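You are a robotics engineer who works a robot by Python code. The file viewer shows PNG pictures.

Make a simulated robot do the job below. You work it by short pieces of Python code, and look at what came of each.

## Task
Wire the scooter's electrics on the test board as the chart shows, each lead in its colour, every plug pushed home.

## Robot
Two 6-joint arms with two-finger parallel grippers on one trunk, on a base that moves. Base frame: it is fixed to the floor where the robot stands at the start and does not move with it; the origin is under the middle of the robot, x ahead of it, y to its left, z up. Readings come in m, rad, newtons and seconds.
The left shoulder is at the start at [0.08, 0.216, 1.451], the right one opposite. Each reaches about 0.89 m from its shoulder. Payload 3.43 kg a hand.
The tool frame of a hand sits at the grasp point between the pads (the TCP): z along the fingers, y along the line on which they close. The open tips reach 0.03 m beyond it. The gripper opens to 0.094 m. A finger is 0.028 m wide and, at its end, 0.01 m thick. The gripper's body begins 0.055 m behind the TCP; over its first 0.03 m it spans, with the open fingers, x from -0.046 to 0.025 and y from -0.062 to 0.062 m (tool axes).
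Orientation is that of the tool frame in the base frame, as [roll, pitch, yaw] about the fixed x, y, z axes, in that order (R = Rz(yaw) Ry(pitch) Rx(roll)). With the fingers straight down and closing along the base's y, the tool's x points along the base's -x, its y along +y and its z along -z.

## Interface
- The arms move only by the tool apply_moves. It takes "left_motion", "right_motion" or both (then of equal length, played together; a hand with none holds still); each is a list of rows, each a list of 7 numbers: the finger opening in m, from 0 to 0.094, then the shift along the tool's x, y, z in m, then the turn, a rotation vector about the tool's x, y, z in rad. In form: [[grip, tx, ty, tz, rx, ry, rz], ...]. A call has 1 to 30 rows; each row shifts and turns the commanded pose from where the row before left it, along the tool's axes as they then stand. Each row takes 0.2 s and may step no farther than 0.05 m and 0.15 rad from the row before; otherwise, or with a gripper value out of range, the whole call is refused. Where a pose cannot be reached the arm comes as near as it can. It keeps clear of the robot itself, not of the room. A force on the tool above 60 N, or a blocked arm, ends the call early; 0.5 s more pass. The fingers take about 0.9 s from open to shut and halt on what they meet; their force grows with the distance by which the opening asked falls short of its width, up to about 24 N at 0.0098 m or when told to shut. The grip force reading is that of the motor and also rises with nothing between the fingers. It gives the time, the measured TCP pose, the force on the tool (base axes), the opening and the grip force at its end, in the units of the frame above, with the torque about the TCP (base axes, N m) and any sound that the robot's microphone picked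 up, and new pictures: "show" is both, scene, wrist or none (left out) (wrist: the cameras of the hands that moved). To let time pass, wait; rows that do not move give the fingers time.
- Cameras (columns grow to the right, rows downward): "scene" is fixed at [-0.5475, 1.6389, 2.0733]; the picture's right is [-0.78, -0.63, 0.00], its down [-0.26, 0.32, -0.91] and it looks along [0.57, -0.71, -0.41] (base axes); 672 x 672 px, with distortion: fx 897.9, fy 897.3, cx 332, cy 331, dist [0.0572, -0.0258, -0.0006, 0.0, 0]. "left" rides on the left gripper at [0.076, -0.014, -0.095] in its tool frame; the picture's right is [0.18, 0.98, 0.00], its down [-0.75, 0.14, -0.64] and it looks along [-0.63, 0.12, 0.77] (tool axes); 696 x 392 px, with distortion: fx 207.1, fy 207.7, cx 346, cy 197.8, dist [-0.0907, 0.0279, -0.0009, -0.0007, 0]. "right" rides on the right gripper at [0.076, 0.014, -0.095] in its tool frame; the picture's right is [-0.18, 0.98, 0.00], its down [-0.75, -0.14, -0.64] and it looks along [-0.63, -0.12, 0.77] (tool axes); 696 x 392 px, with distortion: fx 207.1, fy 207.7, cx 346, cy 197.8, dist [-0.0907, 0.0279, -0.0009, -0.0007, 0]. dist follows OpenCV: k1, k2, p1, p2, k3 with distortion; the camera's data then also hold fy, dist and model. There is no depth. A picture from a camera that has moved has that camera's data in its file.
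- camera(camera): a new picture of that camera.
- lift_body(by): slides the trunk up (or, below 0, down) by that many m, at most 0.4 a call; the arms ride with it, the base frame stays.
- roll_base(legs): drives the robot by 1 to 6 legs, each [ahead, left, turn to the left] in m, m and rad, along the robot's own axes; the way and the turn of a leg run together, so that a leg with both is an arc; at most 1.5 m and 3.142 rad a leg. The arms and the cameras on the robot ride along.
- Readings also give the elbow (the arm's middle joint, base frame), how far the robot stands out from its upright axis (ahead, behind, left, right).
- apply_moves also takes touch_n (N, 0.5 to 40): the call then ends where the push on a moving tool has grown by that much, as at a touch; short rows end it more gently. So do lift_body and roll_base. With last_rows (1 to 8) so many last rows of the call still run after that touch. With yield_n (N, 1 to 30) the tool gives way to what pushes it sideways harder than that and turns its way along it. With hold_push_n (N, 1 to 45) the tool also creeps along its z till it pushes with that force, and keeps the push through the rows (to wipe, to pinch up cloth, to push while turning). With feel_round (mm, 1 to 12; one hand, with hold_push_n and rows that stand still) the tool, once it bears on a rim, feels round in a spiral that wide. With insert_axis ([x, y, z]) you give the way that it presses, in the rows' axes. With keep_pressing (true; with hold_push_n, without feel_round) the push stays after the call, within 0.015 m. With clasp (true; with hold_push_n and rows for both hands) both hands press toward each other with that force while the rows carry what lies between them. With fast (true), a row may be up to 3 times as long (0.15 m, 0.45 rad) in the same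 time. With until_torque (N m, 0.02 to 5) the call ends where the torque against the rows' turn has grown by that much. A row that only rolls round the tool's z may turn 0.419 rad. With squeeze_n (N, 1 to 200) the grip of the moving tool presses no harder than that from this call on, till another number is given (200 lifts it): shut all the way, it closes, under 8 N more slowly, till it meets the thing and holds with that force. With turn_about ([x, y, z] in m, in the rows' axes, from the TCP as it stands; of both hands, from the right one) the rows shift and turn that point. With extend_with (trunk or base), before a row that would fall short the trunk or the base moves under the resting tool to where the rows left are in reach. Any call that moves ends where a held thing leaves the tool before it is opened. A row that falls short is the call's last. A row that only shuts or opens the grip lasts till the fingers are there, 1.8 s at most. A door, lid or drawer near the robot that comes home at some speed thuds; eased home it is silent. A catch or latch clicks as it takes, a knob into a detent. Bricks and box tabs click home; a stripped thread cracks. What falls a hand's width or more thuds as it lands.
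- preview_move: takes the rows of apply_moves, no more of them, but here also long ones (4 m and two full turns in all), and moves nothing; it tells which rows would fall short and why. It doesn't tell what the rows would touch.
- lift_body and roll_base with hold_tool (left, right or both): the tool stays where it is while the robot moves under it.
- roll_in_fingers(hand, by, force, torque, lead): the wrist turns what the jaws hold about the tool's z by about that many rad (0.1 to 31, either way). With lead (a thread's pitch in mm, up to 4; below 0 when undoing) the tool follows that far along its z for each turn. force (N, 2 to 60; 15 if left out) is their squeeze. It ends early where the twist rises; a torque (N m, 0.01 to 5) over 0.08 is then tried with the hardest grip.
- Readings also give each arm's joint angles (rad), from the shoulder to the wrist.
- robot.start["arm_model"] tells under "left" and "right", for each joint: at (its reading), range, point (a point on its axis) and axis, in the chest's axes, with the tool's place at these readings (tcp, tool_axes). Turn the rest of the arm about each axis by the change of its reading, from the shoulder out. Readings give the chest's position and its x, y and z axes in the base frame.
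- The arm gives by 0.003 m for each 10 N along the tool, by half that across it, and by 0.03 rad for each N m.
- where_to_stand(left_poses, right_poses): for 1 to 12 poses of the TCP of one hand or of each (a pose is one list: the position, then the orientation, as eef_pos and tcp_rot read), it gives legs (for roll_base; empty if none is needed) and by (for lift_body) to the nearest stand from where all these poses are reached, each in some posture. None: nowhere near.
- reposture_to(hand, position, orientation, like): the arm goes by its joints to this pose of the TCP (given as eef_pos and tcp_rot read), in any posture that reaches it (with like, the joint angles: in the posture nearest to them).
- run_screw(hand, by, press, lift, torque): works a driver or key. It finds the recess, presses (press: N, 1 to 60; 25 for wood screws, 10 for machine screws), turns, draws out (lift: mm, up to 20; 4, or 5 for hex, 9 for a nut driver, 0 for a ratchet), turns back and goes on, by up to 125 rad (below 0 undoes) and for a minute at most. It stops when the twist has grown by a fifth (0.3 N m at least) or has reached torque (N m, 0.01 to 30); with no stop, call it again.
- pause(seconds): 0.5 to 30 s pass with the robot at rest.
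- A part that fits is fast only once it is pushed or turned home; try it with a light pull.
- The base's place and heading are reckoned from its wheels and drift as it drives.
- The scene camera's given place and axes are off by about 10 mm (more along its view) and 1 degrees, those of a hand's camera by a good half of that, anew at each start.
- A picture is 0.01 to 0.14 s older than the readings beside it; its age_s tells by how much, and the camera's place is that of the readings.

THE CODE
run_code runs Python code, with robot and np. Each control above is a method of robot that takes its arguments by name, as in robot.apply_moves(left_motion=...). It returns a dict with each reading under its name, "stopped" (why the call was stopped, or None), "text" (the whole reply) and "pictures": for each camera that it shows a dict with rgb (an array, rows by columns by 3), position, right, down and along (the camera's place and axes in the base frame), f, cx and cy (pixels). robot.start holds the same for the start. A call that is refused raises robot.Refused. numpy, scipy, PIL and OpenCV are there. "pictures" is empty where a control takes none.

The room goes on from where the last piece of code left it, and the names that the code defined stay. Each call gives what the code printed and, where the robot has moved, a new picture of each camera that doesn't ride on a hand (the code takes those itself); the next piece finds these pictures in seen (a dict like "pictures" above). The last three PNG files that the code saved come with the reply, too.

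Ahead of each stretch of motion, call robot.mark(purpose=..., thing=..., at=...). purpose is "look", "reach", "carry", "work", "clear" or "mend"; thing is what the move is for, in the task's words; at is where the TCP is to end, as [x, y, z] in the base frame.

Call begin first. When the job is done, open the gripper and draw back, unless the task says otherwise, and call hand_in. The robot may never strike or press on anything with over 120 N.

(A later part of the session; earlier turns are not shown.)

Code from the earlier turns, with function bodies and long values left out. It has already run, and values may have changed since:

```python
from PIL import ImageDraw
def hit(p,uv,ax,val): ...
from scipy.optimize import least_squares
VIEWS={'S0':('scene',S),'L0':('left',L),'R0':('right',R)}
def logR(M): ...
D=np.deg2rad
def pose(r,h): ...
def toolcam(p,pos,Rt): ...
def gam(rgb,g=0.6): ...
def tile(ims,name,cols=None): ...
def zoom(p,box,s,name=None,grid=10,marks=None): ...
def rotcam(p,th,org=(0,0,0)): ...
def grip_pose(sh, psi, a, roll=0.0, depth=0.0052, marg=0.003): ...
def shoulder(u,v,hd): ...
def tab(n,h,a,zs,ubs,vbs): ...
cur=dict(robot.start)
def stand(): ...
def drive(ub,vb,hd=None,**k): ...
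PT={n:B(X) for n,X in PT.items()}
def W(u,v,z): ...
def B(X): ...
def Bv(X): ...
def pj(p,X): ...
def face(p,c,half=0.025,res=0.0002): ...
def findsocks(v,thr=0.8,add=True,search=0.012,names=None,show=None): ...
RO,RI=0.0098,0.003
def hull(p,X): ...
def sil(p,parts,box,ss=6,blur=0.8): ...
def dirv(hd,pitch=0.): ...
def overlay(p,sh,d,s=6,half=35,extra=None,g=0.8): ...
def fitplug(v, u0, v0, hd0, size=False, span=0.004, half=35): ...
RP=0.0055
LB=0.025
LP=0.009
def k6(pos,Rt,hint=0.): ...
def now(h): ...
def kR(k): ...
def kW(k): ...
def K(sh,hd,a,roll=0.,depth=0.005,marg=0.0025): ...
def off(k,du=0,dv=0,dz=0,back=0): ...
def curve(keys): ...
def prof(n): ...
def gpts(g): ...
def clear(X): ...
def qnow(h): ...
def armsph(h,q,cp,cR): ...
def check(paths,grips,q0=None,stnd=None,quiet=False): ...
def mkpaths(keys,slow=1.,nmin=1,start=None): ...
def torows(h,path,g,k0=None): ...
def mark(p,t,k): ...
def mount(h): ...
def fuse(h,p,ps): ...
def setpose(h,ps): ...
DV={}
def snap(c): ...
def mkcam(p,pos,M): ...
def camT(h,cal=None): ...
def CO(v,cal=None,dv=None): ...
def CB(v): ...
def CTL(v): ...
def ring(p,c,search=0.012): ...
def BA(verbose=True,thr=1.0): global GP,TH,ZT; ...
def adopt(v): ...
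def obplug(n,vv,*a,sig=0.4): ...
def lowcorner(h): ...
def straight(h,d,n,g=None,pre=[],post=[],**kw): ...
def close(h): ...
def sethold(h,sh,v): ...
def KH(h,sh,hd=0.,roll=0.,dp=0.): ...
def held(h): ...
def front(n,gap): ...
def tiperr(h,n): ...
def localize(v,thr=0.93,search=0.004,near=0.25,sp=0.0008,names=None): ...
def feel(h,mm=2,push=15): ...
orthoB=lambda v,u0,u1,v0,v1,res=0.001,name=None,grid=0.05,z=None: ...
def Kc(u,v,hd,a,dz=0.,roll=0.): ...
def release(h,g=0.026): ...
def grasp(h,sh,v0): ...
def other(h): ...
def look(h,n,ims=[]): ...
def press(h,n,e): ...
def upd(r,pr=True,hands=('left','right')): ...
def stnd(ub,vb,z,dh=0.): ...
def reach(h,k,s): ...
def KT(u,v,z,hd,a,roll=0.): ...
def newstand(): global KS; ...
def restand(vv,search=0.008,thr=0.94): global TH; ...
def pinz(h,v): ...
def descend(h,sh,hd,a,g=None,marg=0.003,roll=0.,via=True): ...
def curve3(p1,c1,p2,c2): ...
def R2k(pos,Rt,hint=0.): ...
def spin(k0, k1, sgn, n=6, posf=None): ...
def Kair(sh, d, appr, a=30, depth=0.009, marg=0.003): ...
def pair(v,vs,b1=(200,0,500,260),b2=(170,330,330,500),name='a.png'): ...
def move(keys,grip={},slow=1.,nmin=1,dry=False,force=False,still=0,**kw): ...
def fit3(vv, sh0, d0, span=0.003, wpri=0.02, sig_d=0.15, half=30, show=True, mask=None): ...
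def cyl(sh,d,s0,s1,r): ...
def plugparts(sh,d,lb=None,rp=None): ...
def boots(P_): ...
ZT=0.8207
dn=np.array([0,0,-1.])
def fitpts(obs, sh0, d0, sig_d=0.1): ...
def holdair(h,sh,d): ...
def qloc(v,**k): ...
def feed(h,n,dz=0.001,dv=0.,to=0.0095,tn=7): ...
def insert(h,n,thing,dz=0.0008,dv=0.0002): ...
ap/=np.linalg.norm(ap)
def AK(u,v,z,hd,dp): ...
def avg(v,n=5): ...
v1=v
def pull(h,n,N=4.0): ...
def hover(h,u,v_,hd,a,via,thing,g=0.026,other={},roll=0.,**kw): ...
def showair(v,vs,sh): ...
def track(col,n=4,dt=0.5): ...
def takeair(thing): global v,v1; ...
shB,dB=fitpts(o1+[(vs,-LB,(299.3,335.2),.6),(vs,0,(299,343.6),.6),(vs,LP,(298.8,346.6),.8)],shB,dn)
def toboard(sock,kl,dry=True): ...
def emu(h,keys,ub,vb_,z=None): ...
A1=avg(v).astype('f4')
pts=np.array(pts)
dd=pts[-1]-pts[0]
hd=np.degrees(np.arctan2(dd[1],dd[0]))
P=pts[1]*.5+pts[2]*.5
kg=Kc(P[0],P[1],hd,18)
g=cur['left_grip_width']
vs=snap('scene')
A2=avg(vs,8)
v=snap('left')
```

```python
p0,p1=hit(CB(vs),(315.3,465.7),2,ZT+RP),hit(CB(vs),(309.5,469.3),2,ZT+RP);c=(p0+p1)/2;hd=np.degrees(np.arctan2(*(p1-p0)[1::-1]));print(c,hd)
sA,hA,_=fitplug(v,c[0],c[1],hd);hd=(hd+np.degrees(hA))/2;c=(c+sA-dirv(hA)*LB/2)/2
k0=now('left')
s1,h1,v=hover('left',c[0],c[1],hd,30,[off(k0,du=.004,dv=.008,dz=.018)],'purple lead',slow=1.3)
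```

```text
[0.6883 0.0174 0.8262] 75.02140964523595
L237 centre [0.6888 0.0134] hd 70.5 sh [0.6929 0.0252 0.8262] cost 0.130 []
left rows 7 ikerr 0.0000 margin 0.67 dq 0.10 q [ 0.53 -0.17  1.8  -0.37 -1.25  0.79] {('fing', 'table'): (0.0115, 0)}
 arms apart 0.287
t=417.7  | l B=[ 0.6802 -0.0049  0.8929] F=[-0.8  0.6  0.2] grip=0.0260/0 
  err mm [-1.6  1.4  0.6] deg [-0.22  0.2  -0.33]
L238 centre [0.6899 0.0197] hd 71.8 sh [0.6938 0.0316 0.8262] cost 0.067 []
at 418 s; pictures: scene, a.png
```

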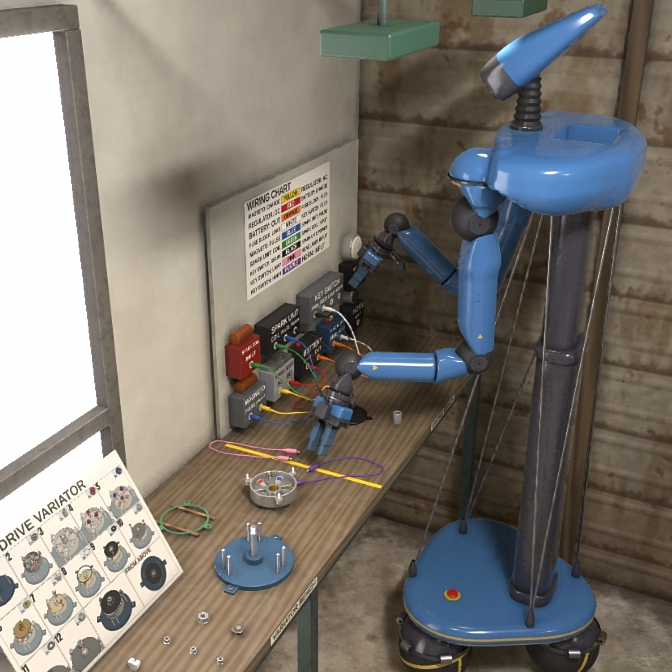

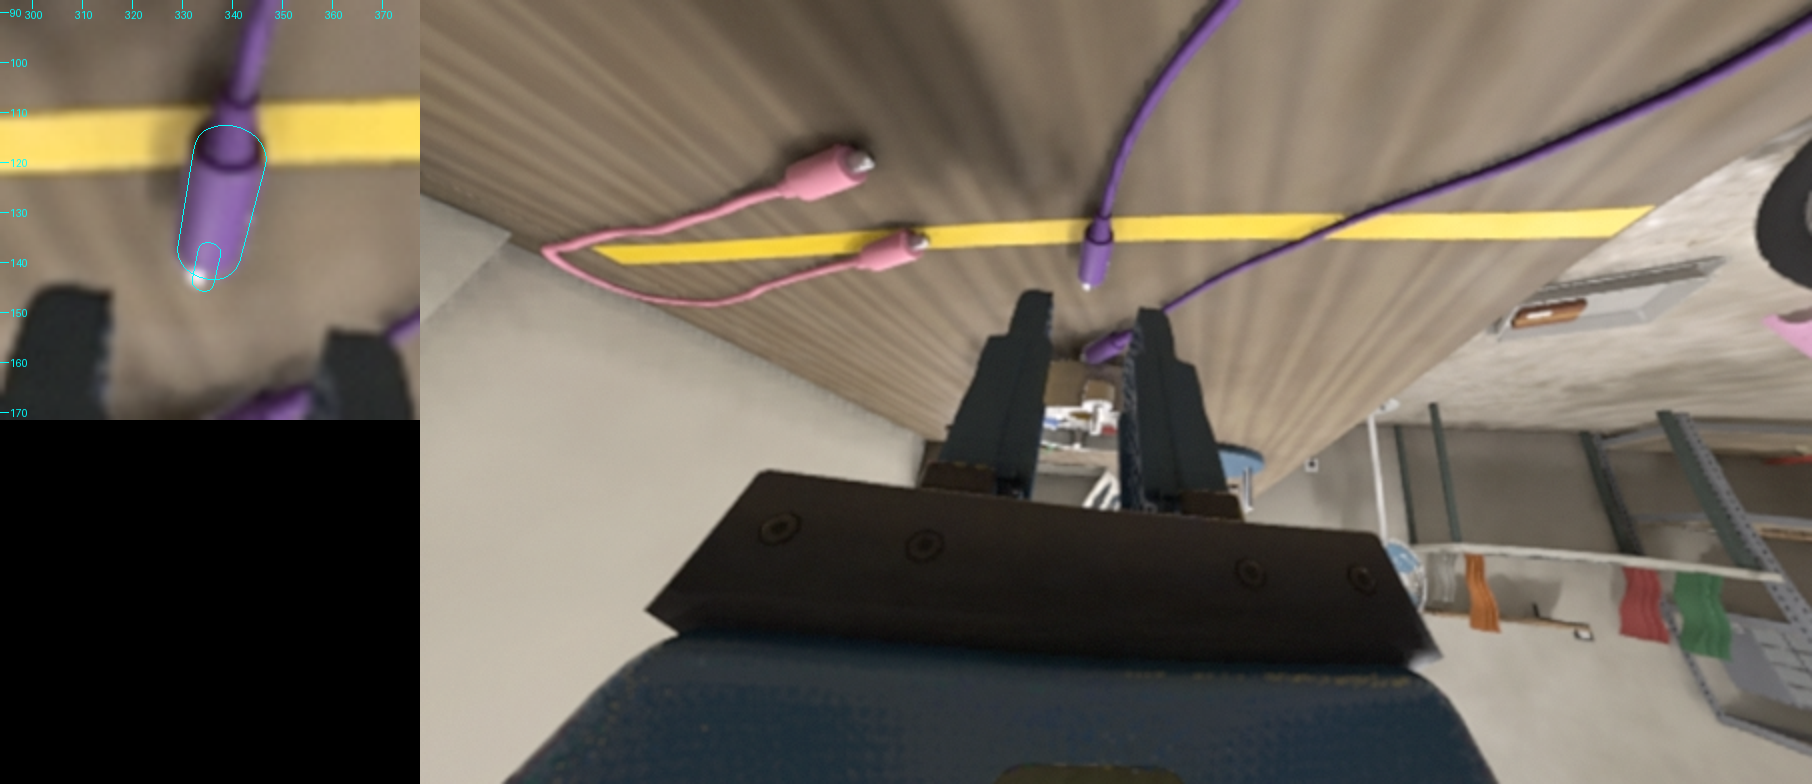

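```python
s1=s1-dirv(D(72))*0.0018
mark('reach','purple lead',K(s1,72,30))
v0=descend('left',s1,72,30)
```

```text
left rows 3 ikerr 0.0000 margin 0.80 dq 0.07 q [ 0.55 -0.14  1.66 -0.37 -1.13  0.8 ] {('fing', 'table'): (0.002, 2)}
 arms apart 0.298
t=418.8  | l B=[0.6833 0.0017 0.8555] F=[-0.6  0.  -0.5] grip=0.0260/0 
  err mm [-0.8  0.1  0.1] deg [ 0.05 -0.21 -0.03]
t=420.4 stopped in row 5 (left hand): the force on the tool changed by as much as was asked; the c | l B=[0.6843 0.0017 0.8538] F=[0.  0.2 0. ] grip=0.0260/0 
 low corner [0.6849 0.0037 0.8197]
L239 centre [0.6897 0.0183] hd 71.8 sh [0.6936 0.0301 0.8262] cost 0.156 []
  refit minus plan (mm) [0.4 0.3 0. ]
at 420 s; pictures: scene, a.png
```

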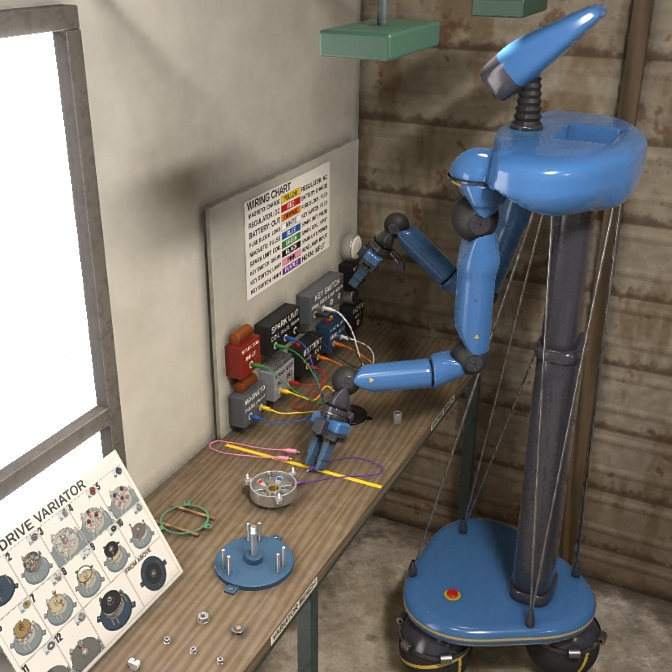

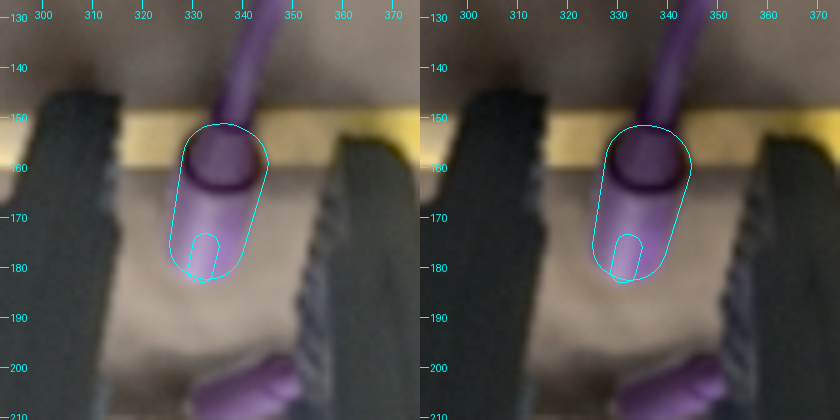

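```python
im=grasp('left',s1+np.array([0.0003,0.0002,0]),v0);im.save('a.png')
vb=B(cur['chest position'])[1];ub=B(cur['chest position'])[0]
for ks in([(.69,.02,.865,70,0),(.70,-.05,.99,40,4),(.73,-.06,1.12,8,18),(.755,-.02,1.25,-5,38),(.79,.0,1.38,-5,50)],[(.69,.02,.865,70,0),(.71,-.04,.99,40,4),(.745,-.04,1.12,8,18),(.77,.0,1.25,0,38),(.80,.01,1.38,0,50)]):
    kl=[AK(*e) for e in ks];P_=move({'left':kl},dry=True)
```

```text
t=421.1  | l B=[0.6839 0.0021 0.8539] F=[-0.1 -0.2  0.1] grip=0.0110/24 
shoulder in tool [-0.0133 -0.0001  0.039 ] tilt [29.8898 -0.0439]
 front corner behind shoulder by 0.0043
left rows 18 ikerr 0.0000 margin 0.05 dq 0.18 q [ 1.06  0.37  2.41  1.12 -1.59 -0.33] {}
 arms apart 0.274
PREVIEW left hand would fall short: row 6, 7, 8, 9, 10, 11, 12, 13, 14 (row 6: the arm would meet the robot's body; short by 0.015 m and 0.07 rad; another posture of the arm reaches the last pose; with extend_with the robot looks for a place from which the rows are in reach)
left rows 18 ikerr 0.0000 margin 0.11 dq 0.18 q [ 1.02  0.36  2.43  0.99 -1.55 -0.3 ] {}
 arms apart 0.281
PREVIEW left hand would fall short: row 8, 9, 10 (row 8: the arm would meet the robot's body; short by 0.019 m and 0.105 rad; another posture of the arm reaches the last pose; with extend_with the robot looks for a place from which the rows are in reach)
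at 421 s; pictures: scene, a.png
```

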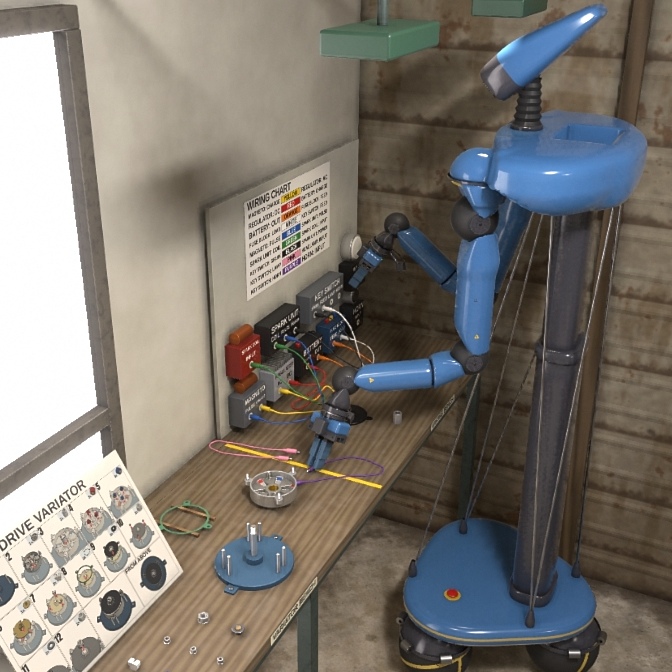

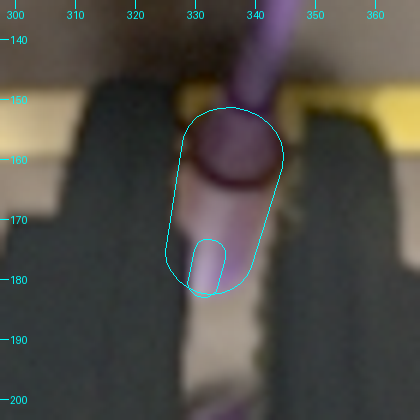

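```python
for ks in([(.69,.035,.865,70,0),(.665,.09,.97,45,3),(.635,.15,1.08,25,10),(.655,.17,1.21,14,34)],[(.69,.035,.865,70,0),(.675,.10,.97,45,3),(.645,.17,1.08,25,10),(.665,.185,1.21,14,34)]):
    kl=[AK(*e) for e in ks];P_=move({'left':kl},dry=True)
```

```text
left rows 13 ikerr 0.0000 margin 0.25 dq 0.26 q [ 1.46  0.23  2.12  1.01 -1.66 -0.73] {}
 arms apart 0.289
left rows 14 ikerr 0.0000 margin 0.28 dq 0.24 q [ 1.44  0.27  2.07  0.99 -1.64 -0.74] {}
 arms apart 0.293
at 421 s; pictures: scene
```

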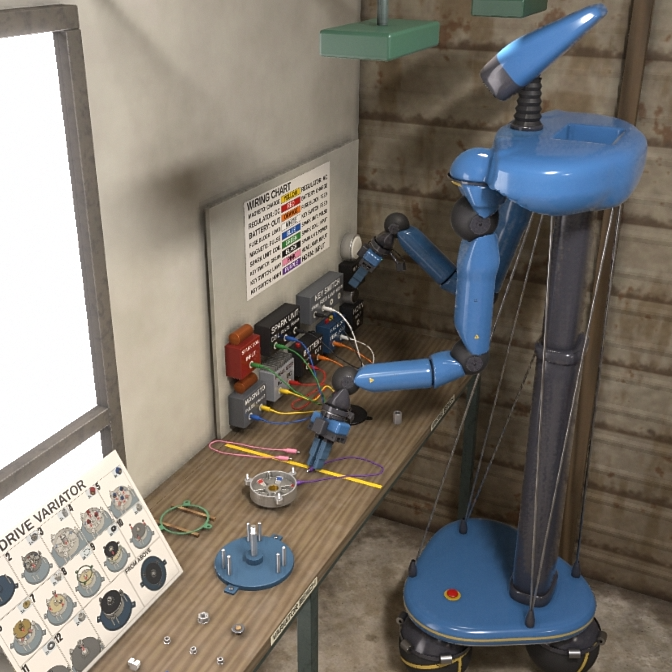

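```python
kl=[AK(*e) for e in[(.69,.035,.868,70,0),(.665,.09,.97,45,3),(.635,.15,1.08,25,10),(.655,.17,1.21,14,34)]]
mark('carry','purple lead',kl[-1])
r=move({'left':kl},slow=1.3)
vs=snap('scene');zoom(gam(VIEWS[vs][1]['rgb'],.8),(220,380,400,540),7,'a.png',grid=20)
```

```text
left rows 17 ikerr 0.0000 margin 0.25 dq 0.20 q [ 1.46  0.23  2.12  1.01 -1.66 -0.73] {('fing', 'table'): (0.0124, 0)}
 arms apart 0.289
t=425.0  | l B=[0.6172 0.1595 1.2173] F=[-1.1  0.2 -0.4] grip=0.0106/25 
  err mm [ 1.9 -0.6  2. ] deg [ 0.24 -0.35  0.42]
at 425 s; pictures: scene, a.png
```

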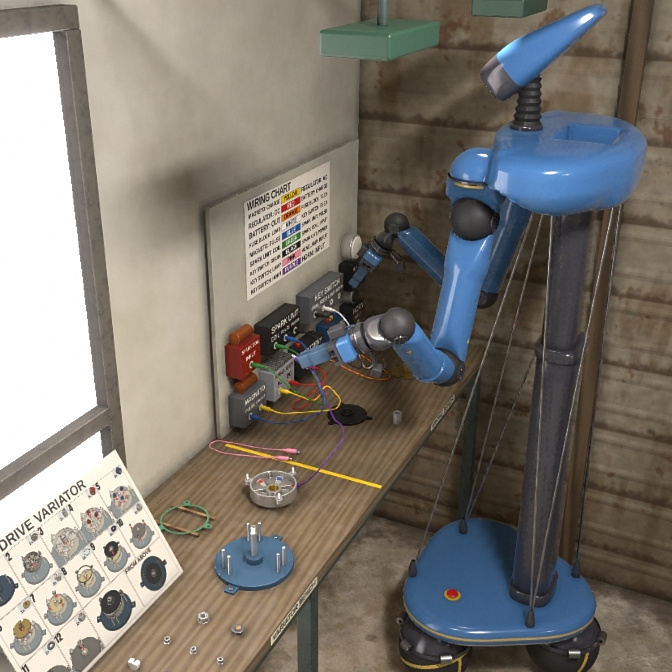

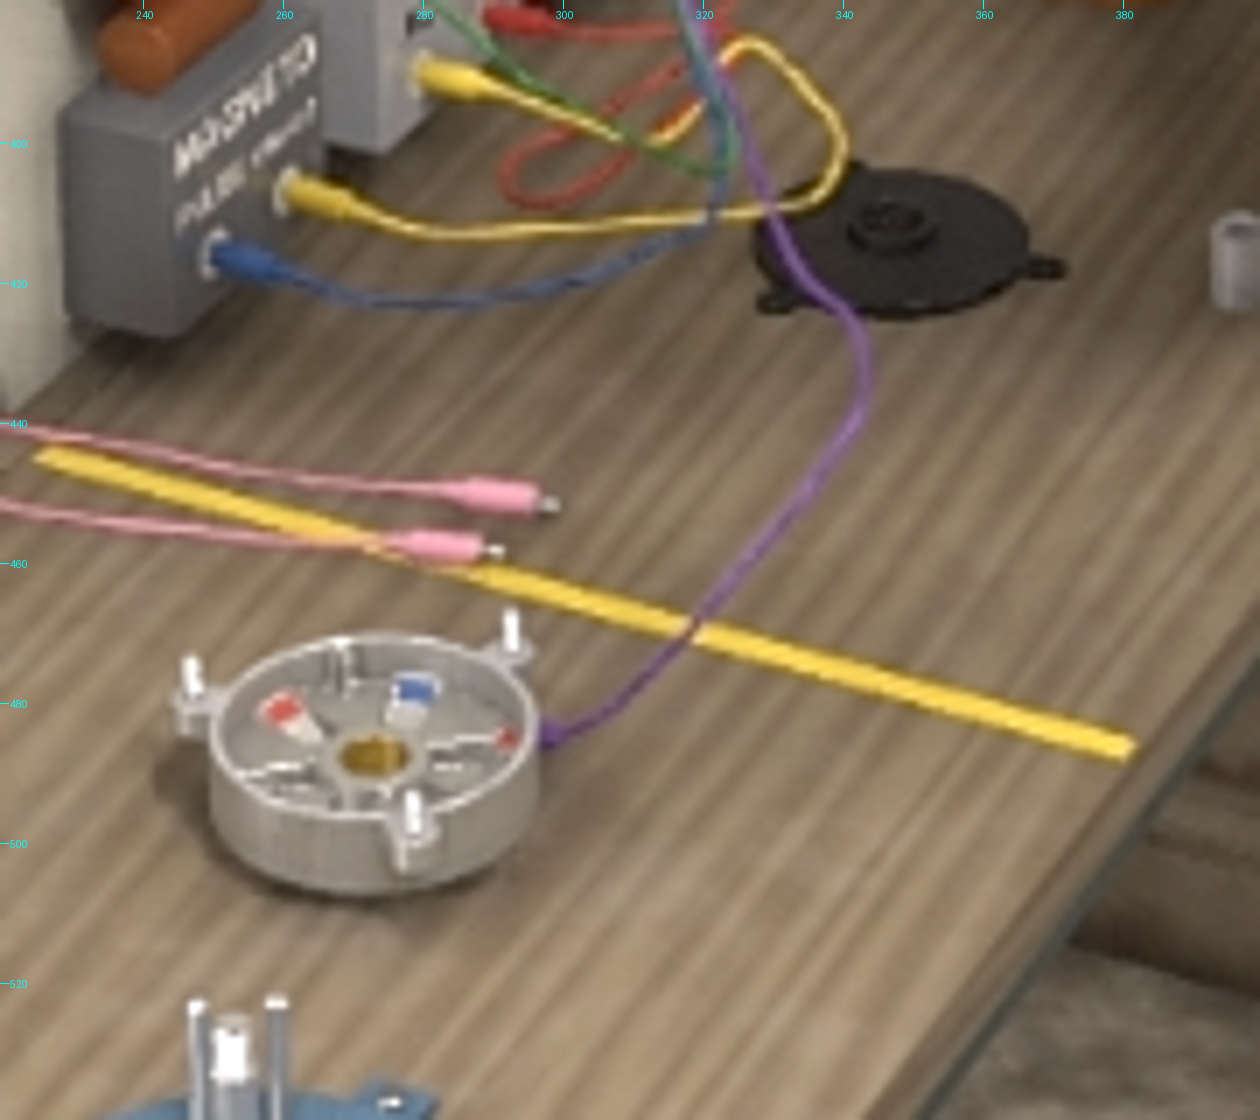

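```python
kl=[AK(.66,.17,1.265,12,41),AK(.672,.168,1.325,10,48)]
mark('carry','purple lead',kl[-1])
r=move({'left':kl},slow=2,touch_n=2.5)
vs=snap('scene');zoom(gam(VIEWS[vs][1]['rgb'],.8),(220,380,400,540),7,'a.png',grid=20)
```

```text
left rows 7 ikerr 0.0000 margin 0.35 dq 0.05 q [ 1.47  0.37  2.15  1.23 -1.59 -0.6 ] {}
 arms apart 0.311
t=429.9  | l B=[0.6305 0.1606 1.3191] F=[-0.3  0.4  0.3] grip=0.0106/24 
  err mm [-1.2 -0.3 -1.1] deg [-0.25 -0.02 -0.04]
at 430 s; pictures: scene, a.png
```

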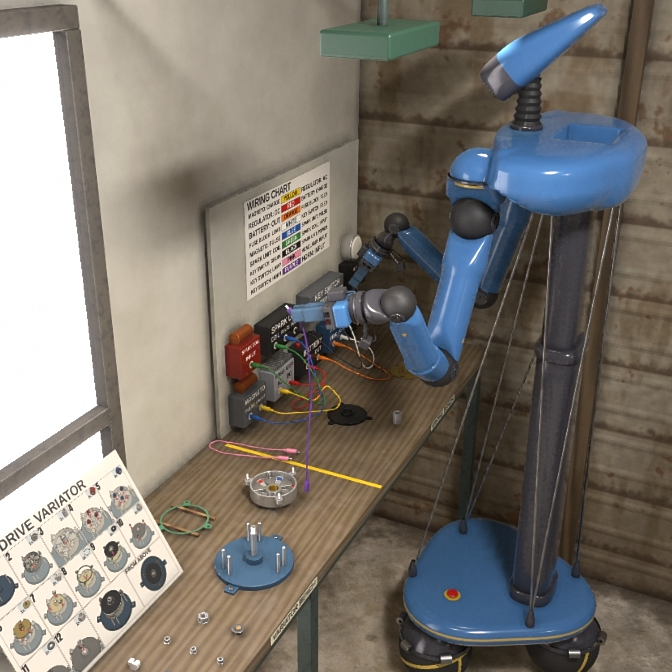

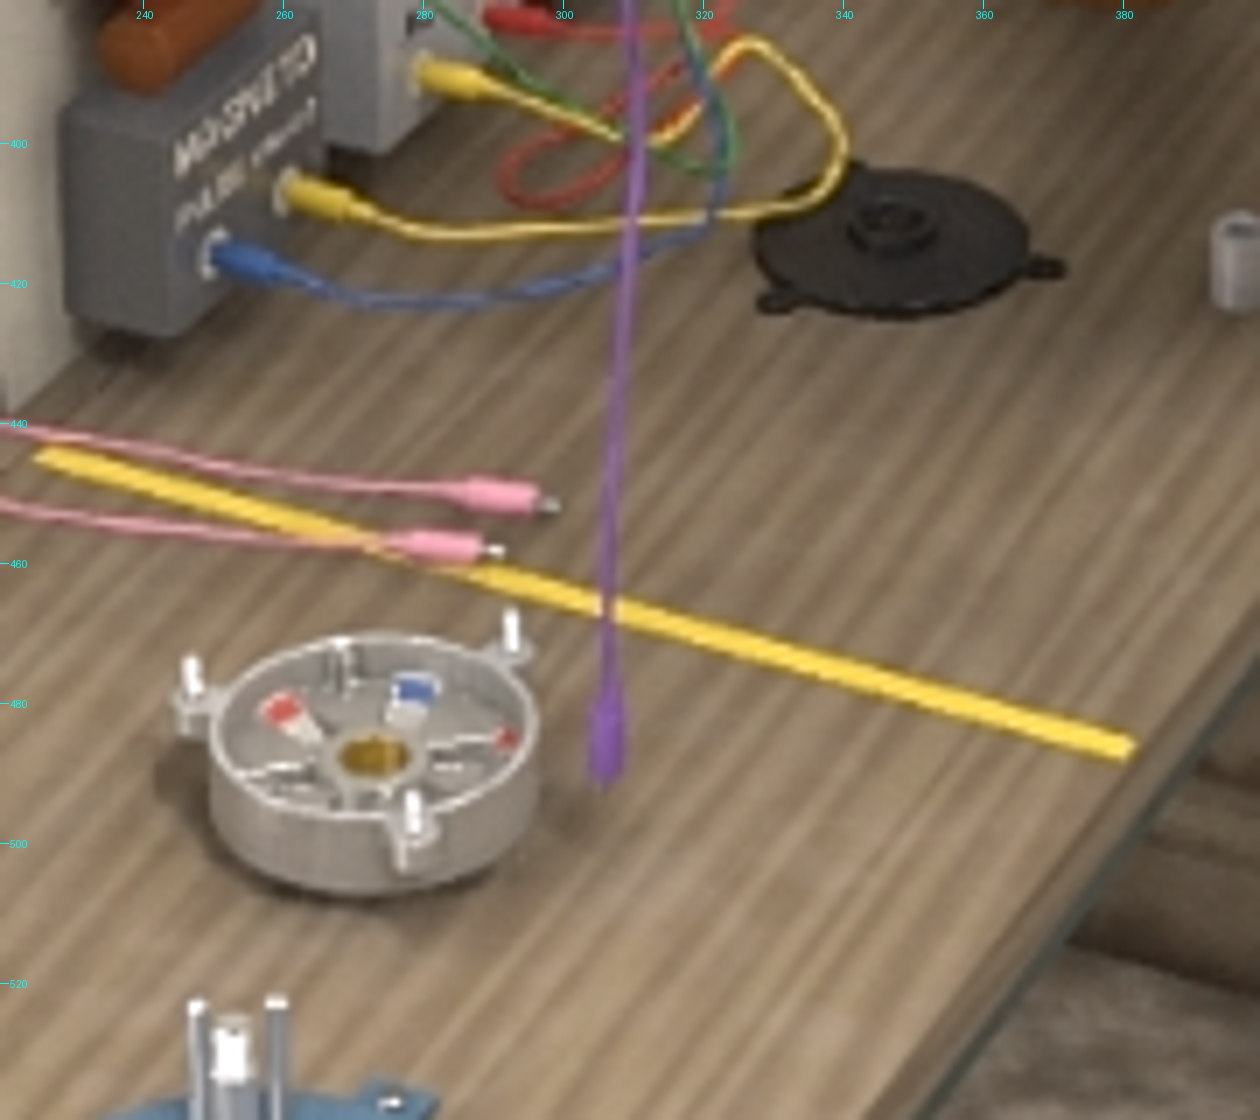

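```python
def meet(kl,uA,vA,zA,thing,dry=True,slow=1.15):
    global shB
    shB=np.array([uA-.045,vA-.003,zA-.469]);kg=Kair(shB,dn,ap,depth=.008,marg=.0025);kp=off(kg,back=0);kp[:3]-=ap*.075
    k0=now('right');kr=spin(k0,kp,+1,5,lambda t:k0[:3]+(kp[:3]-k0[:3])*t+np.array([-.015,0,.01])*np.sin(np.pi*t))
    kl=kl+[AK(uA,vA,zA,0,46)]
    if dry:
        move({'left':kl,'right':kr+[kg]},{'right':0.04},dry=True,slow=slow);return
    mark('carry',thing,kl[-1]);move({'left':kl,'right':kr},{'right':0.04},slow=slow)
kl=[AK(.72,.14,1.41,4,52),AK(.85,.02,1.50,-10,53),AK(.915,-.2,1.525,-12,53)]
meet(kl,.91,vb,1.53,'purple lead')
```

```text
left rows 27 ikerr 0.0000 margin 0.09 dq 0.16 q [-0.67  0.91  2.22 -0.67 -1.81  0.  ] {}
right rows 27 ikerr 0.0000 margin 0.29 dq 0.12 q [-0.16  0.02  1.99  0.68 -1.2   2.43] {}
 arms apart 0.111
at 432 s; pictures: scene
```

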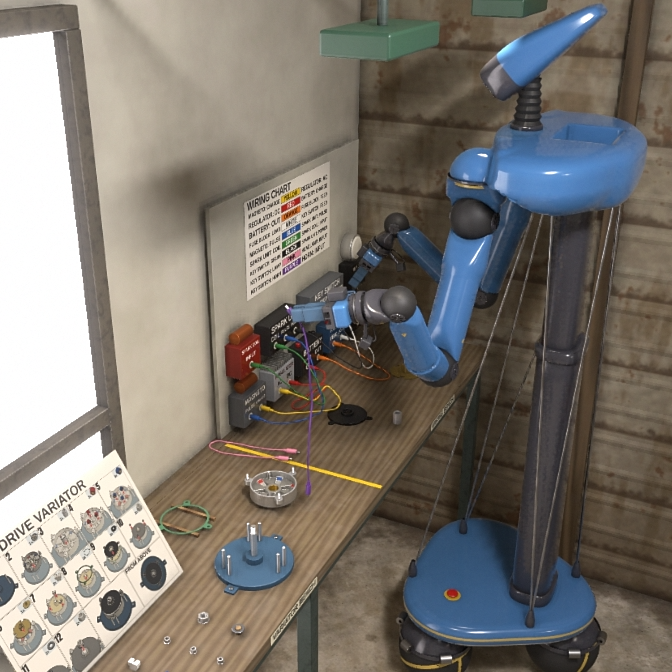

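```python
meet(kl,.91,vb,1.53,'purple lead',dry=False,slow=1.2)
upd(robot.pause(seconds=6))
v=snap('right');vs=snap('scene');qloc(v);showair(v,vs,shB)
```

```text
left rows 26 ikerr 0.0000 margin 0.09 dq 0.17 q [-0.67  0.91  2.22 -0.67 -1.81  0.  ] {}
right rows 26 ikerr 0.0000 margin 0.29 dq 0.11 q [ 0.01 -0.12  2.14  0.79 -1.31  2.32] {}
 arms apart 0.117
t=437.6  | l B=[ 0.8705 -0.4676  1.5275] F=[-0.4  0.3  0. ] grip=0.0106/24 | r B=[ 0.8042 -0.5495  1.0886] F=[-0.5 -0.5 -0.6] grip=0.0398/0 
  err mm [1.6 0.  0.8] deg [-0.13  0.14 -0.3 ]
  err mm [ 1.5 -1.  -1.6] deg [0.21 0.24 0.05]
t=443.6  | l B=[ 0.8707 -0.4673  1.5273] F=[ 0.  -0.7  0.8] grip=0.0106/24 | r B=[ 0.8043 -0.5496  1.0887] F=[0.3 0.8 0. ] grip=0.0398/0 
[335.9469  84.8612] [333.3763 299.7527]
at 444 s; pictures: scene, a.png
```

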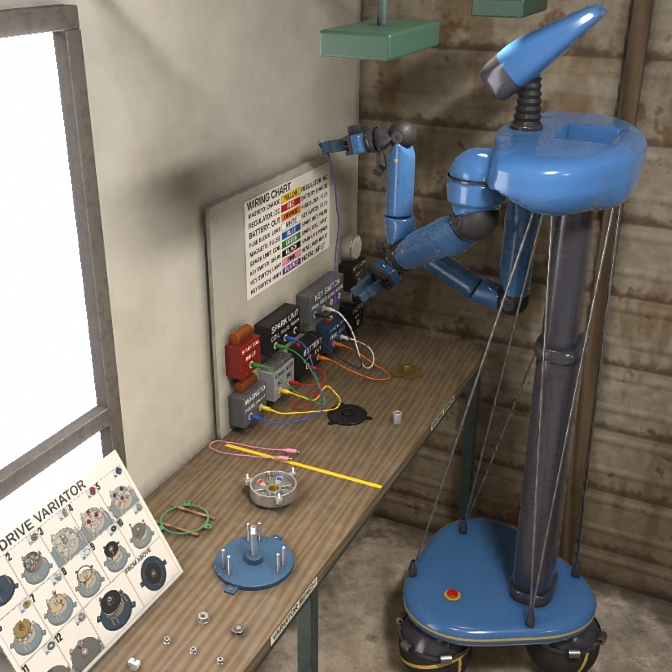

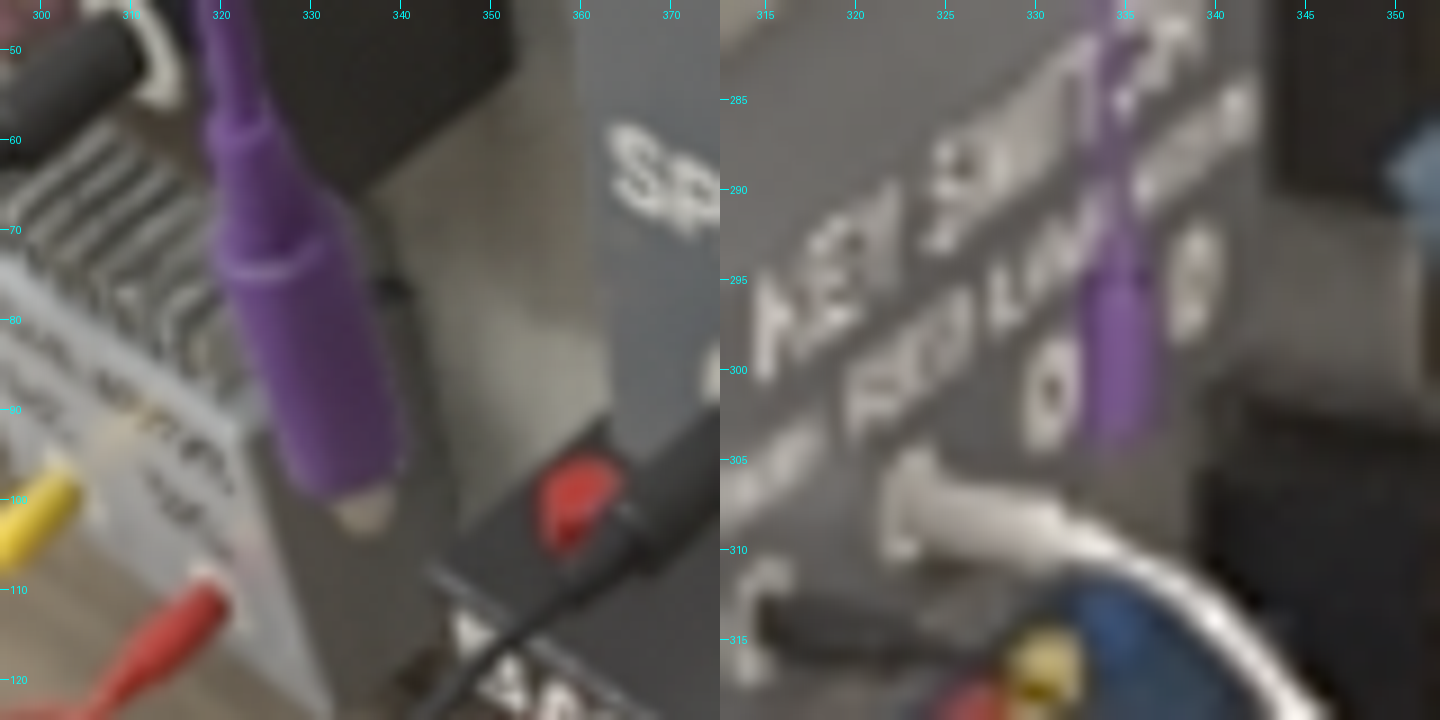

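```python
o1=[(v,-LB,(326.8,70.7),.5),(v,0,(334,95.2),.5),(v,LP,(336.2,102),1)]
shB,dB=fitpts(o1+[(vs,-LB,(334.6,295.3),.6),(vs,0,(334.3,303.6),.6)],shB,dn)
takeair('purple lead')
```

```text
sh [ 0.8617 -0.4687  1.0634] d [ 0.026  0.01  -1.   ] res [-0.   0.1 -0.1 -0.2 -0.1  0.5 -0.4  0.  -0.4 -0.7  0.2 -0.2]
right rows 6 ikerr 0.0000 margin 0.44 dq 0.04 q [-0.16  0.    2.01  0.69 -1.17  2.41] {}
 arms apart 0.108
t=445.5  | r B=[ 0.8466 -0.4871  1.0938] F=[-0.3  0.3  0.9] grip=0.0317/0 
  err mm [1.1 1.2 1.9] deg [-0.1  -0.03  0.04]
[344.0491 158.8358] [349.5501 175.5205]
at 445 s; pictures: scene, a.png
```

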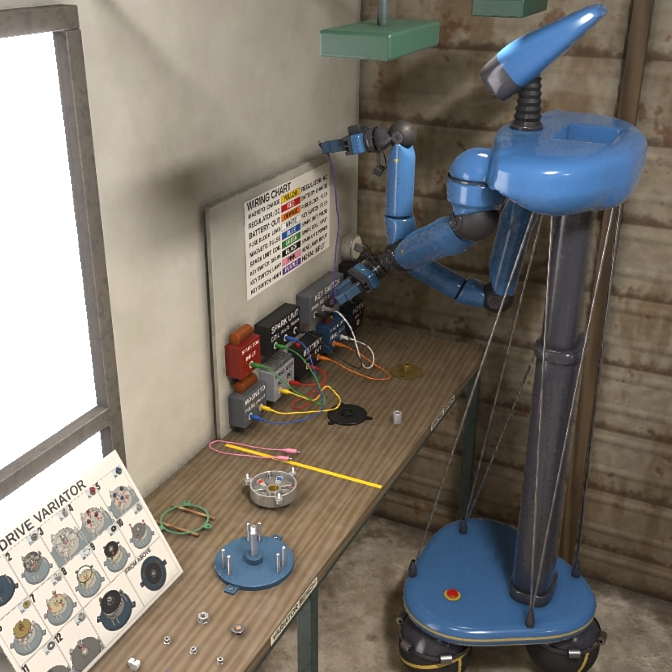

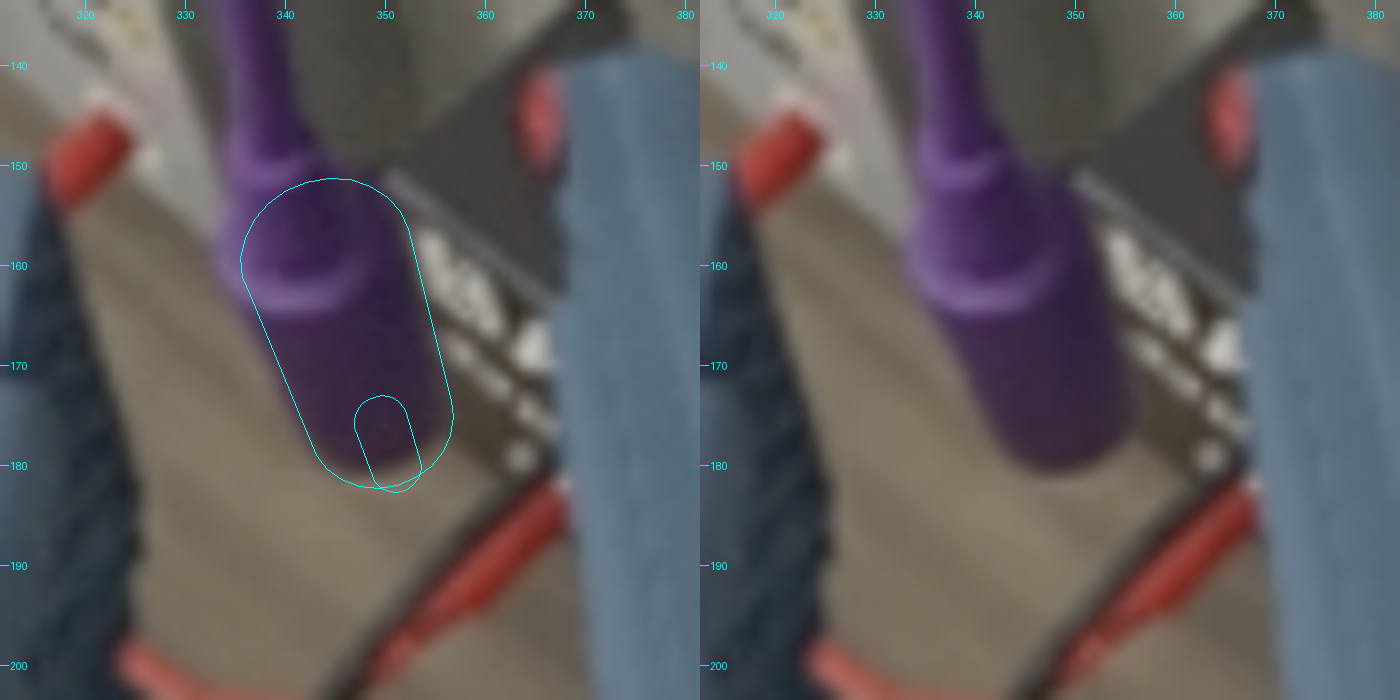

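```python
shB,dB=fitpts([(v1,-LB,(326.8,70.7),1),(v1,0,(334,95.2),1),(v,-LB,(342.3,157.4),.3),(v,0,(348,174.4),.3),(vs,-LB,(334.6,295.3),.6),(vs,0,(334.3,303.6),.6)],shB,dB)
holdair('right',shB,dB);close('right')
v=snap('right');overlay(CB(v),*held('right'),g=.7,half=35,s=10).save('a.png')
k0=now('right');k1=KH('right',np.array([.87,-.775,.99]),0,0,0);k2=KH('right',front('horn_in',0.008))
def pf(t): return k0[:3]+(k1[:3]-k0[:3])*np.array([t,t**.9,t**3.5])+np.array([-.025,0,.03])*np.sin(np.pi*t)
kr=spin(k0,k1,-1,5,pf)+[KH('right',front('horn_in',0.03)+np.array([0,0,.025])),k2]
k3=KH('left',front('ks_horn',0.012))
kl=[AK(.895,-.50,1.36,0,32),AK(.875,-.55,1.2,0,14),AK(.878,-.615,1.07,0,3),k3]
print(np.round(kr,3));P_=move({'left':kl,'right':kr},dry=True);boots(P_)
```

```text
sh [ 0.8618 -0.467   1.0629] d [ 0.02   0.005 -1.   ] res [-1.3 -0.5 -1.2 -0.5  0.3  0.2  0.3  0.2 -0.9  0.6 -0.8 -0.1 -0.   0.1]
in tool [-0.0142 -0.0002  0.037 ] [-0.8702 -0.0015  0.4928] 29.521656052094674
t=446.4  | r B=[ 0.847  -0.4872  1.0935] F=[0.2 0.4 0.2] grip=0.0106/24 
[[ 0.831 -0.555  1.11  -2.002 -0.855  0.446]
 [ 0.82  -0.613  1.118 -1.506 -0.412  0.717]
 [ 0.819 -0.669  1.109 -0.85   0.147  0.677]
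 [ 0.826 -0.723  1.075 -0.361  0.463  0.378]
 [ 0.839 -0.775  1.015  0.     0.515  0.   ]
 [ 0.854 -0.785  0.918  0.     0.515  0.   ]
 [ 0.876 -0.785  0.893  0.     0.515  0.   ]]
left rows 25 ikerr 0.0000 margin 0.17 dq 0.10 q [-0.79  0.55  1.33 -0.37 -1.5   0.75] {}
right rows 25 ikerr 0.0000 margin 0.31 dq 0.16 q [ 0.26  0.1   1.51  0.14 -1.12 -0.29] {}
 arms apart 0.060
boots apart [0.4  0.37 0.35 0.33 0.31 0.29 0.27 0.25 0.23 0.22 0.21 0.2  0.19 0.19 0.19 0.19 0.19 0.18 0.18 0.18 0.19 0.2  0.21 0.21 0.21]
at 446 s; pictures: scene, a.png
```

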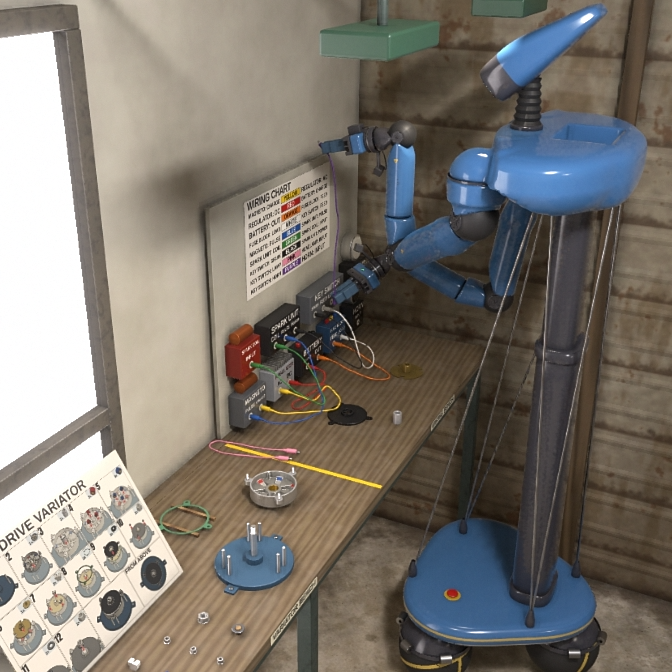

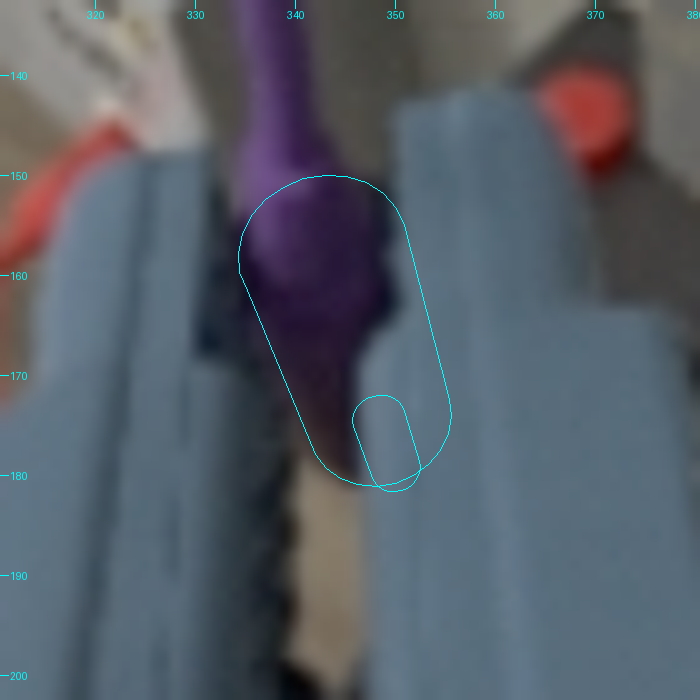

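```python
mark('carry','purple lead',k2)
r=move({'left':kl,'right':kr},still=1)
v=look('right','horn_in')
```

```text
left rows 25 ikerr 0.0000 margin 0.17 dq 0.10 q [-0.79  0.55  1.33 -0.37 -1.5   0.75] {}
right rows 25 ikerr 0.0000 margin 0.31 dq 0.16 q [ 0.26  0.1   1.51  0.14 -1.12 -0.29] {}
 arms apart 0.060
t=452.0  | l B=[ 0.8716 -0.6318  1.0466] F=[-0.1 -0.4 -0.5] grip=0.0106/24 | r B=[ 0.8745 -0.7846  0.8912] F=[-0.5 -0.6  0.8] grip=0.0106/24 
  err mm [-0.4  1.9  1.3] deg [ 0.05  0.02 -0.08]
  err mm [-1.9  0.3 -2. ] deg [-0.08  0.27  0.18]
R247 
  no rings
  pin tip minus socket (mm) [-10.2   0.7  -2.2] dir [ 1.    -0.     0.004]
at 452 s; pictures: scene, a.png
```

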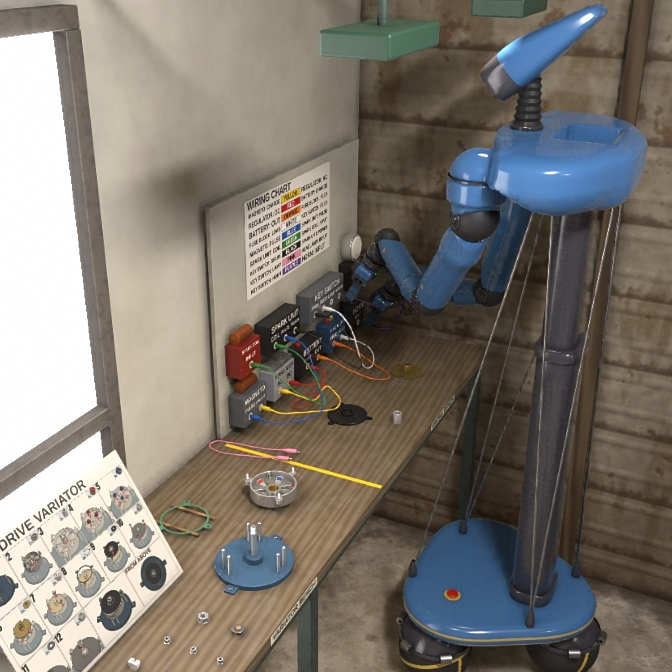

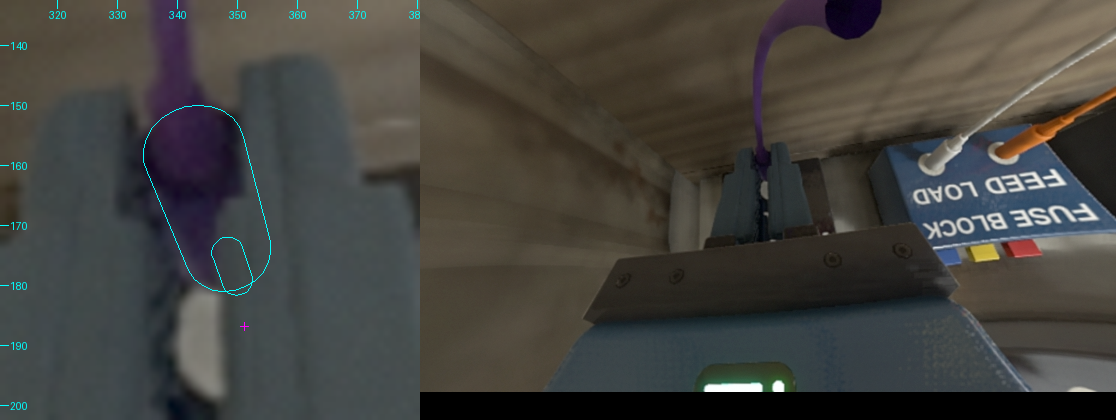

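```python
def ringov(v,n,R,half=22,s=14,A=None):
    p=CB(v);c=pj(p,PT[n]);box=[int(c[0])-half,int(c[1])-half,int(c[0])+half,int(c[1])+half]
    im=zoom(gam(A if A is not None else p['rgb'],.7),box,s,grid=10,marks=[c]);dr=ImageDraw.Draw(im);t=np.linspace(0,2*np.pi,60)
    h=(np.array([pj(p,PT[n]+R*np.array([0,np.cos(a),np.sin(a)])) for a in t])-box[:2]+.5)*s;dr.line([tuple(x) for x in h],fill=(0,255,255));return im
A1=avg(v,8)
```

```text
at 452 s; pictures: none, as the robot has not moved
```

```python
print(RO);tile([ringov(v,n,RO,A=A1) for n in('horn_in','fuse_load','fuse_feed')],'a.png')
```

```text
0.0098
at 452 s; pictures: a.png
```

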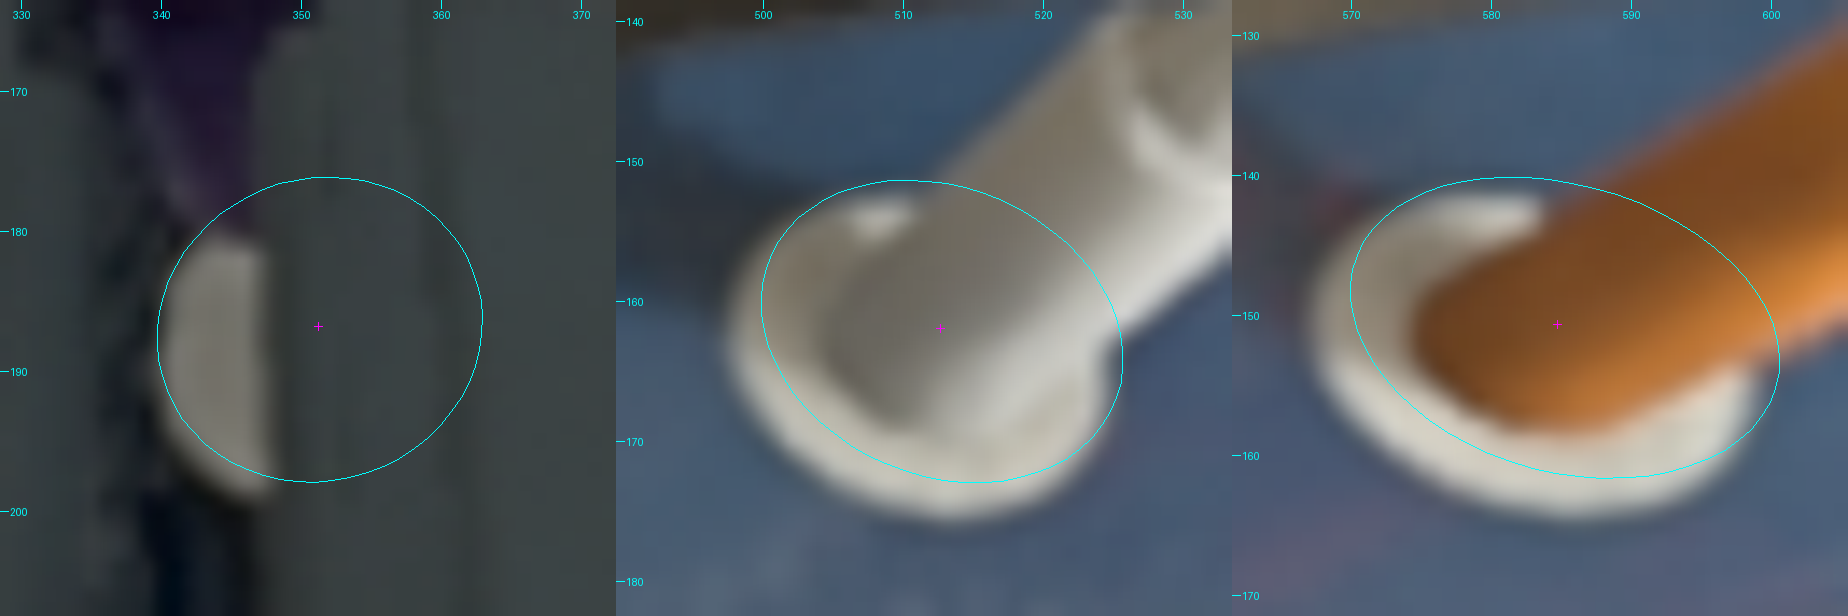

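```python
def manloc(v,offs,sp=0.0012):
    p=CB(v);uv=np.array([pj(p,PT[n])+np.array(o) for n,o in offs.items()]);X=np.array([W(*PT[n]) for n in offs])
    f=lambda d:np.r_[((pj(CO(v,None,{v:d}),X)-uv)/0.4).ravel(),d/np.array([sp]*3+[.002]*3)]
    s=least_squares(f,np.zeros(6),x_scale=.001);DV[v]=s.x;adopt(v);print('  local',(Bv(s.x[:3])*1000).round(1),s.fun.round(1))
manloc(v,{'horn_in':(-.2,1.6),'fuse_load':(-1.8,2.0),'fuse_feed':(-2.2,2.2)})
tiperr('right','horn_in');tile([ringov(v,n,RO,A=A1) for n in('horn_in','fuse_load','fuse_feed')],'b.png')
ok=insert2('right','horn_in','purple lead',dz=0.0006,dv=0.0);print(ok)
```

```text
local [-1.5  0.6 -0.7] [-0.4  0.   0.8 -0.2 -0.3 -0.2 -1.4  0.2 -0.6 -0.2  0.1  0.2]
  pin tip minus socket (mm) [-11.7   1.2  -2.9] dir [1.    0.    0.004]
  pin tip minus socket (mm) [-11.7   1.2  -2.9] dir [1.    0.    0.004]
t=454.7 stopped in row 11 (right hand): the force on the tool changed by as much as was asked; the | r B=[ 0.8902 -0.7856  0.896 ] F=[-2.   1.6 -2. ] grip=0.0106/24 
  pin tip minus socket (mm) [5.5 0.4 2.5] dir [ 1.     0.006 -0.008]
t=456.3  | r B=[ 0.8965 -0.7855  0.8949] F=[-15.2   1.3  -1.6] grip=0.0106/24 ['heard: snap']
  pin tip minus socket (mm) [11.1  0.   0.2] dir [ 1.    -0.003 -0.015]
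  travel past the catch 5.7 mm
t=457.8  | r B=[ 0.896  -0.7855  0.8944] F=[ 6.3 -0.1 -3.2] grip=0.0106/24 
  pin tip minus socket (mm) [10.8 -0.6  1.1] dir [ 1.    -0.004  0.008]
  mean pull [ 6.1 -0.4 -2.7]
  HOLDS
R251 
  no rings
  pin tip minus socket (mm) [10.8 -0.6  1.1] dir [ 1.    -0.004  0.008]
True
at 458 s; pictures: scene, b.png, a.png
```

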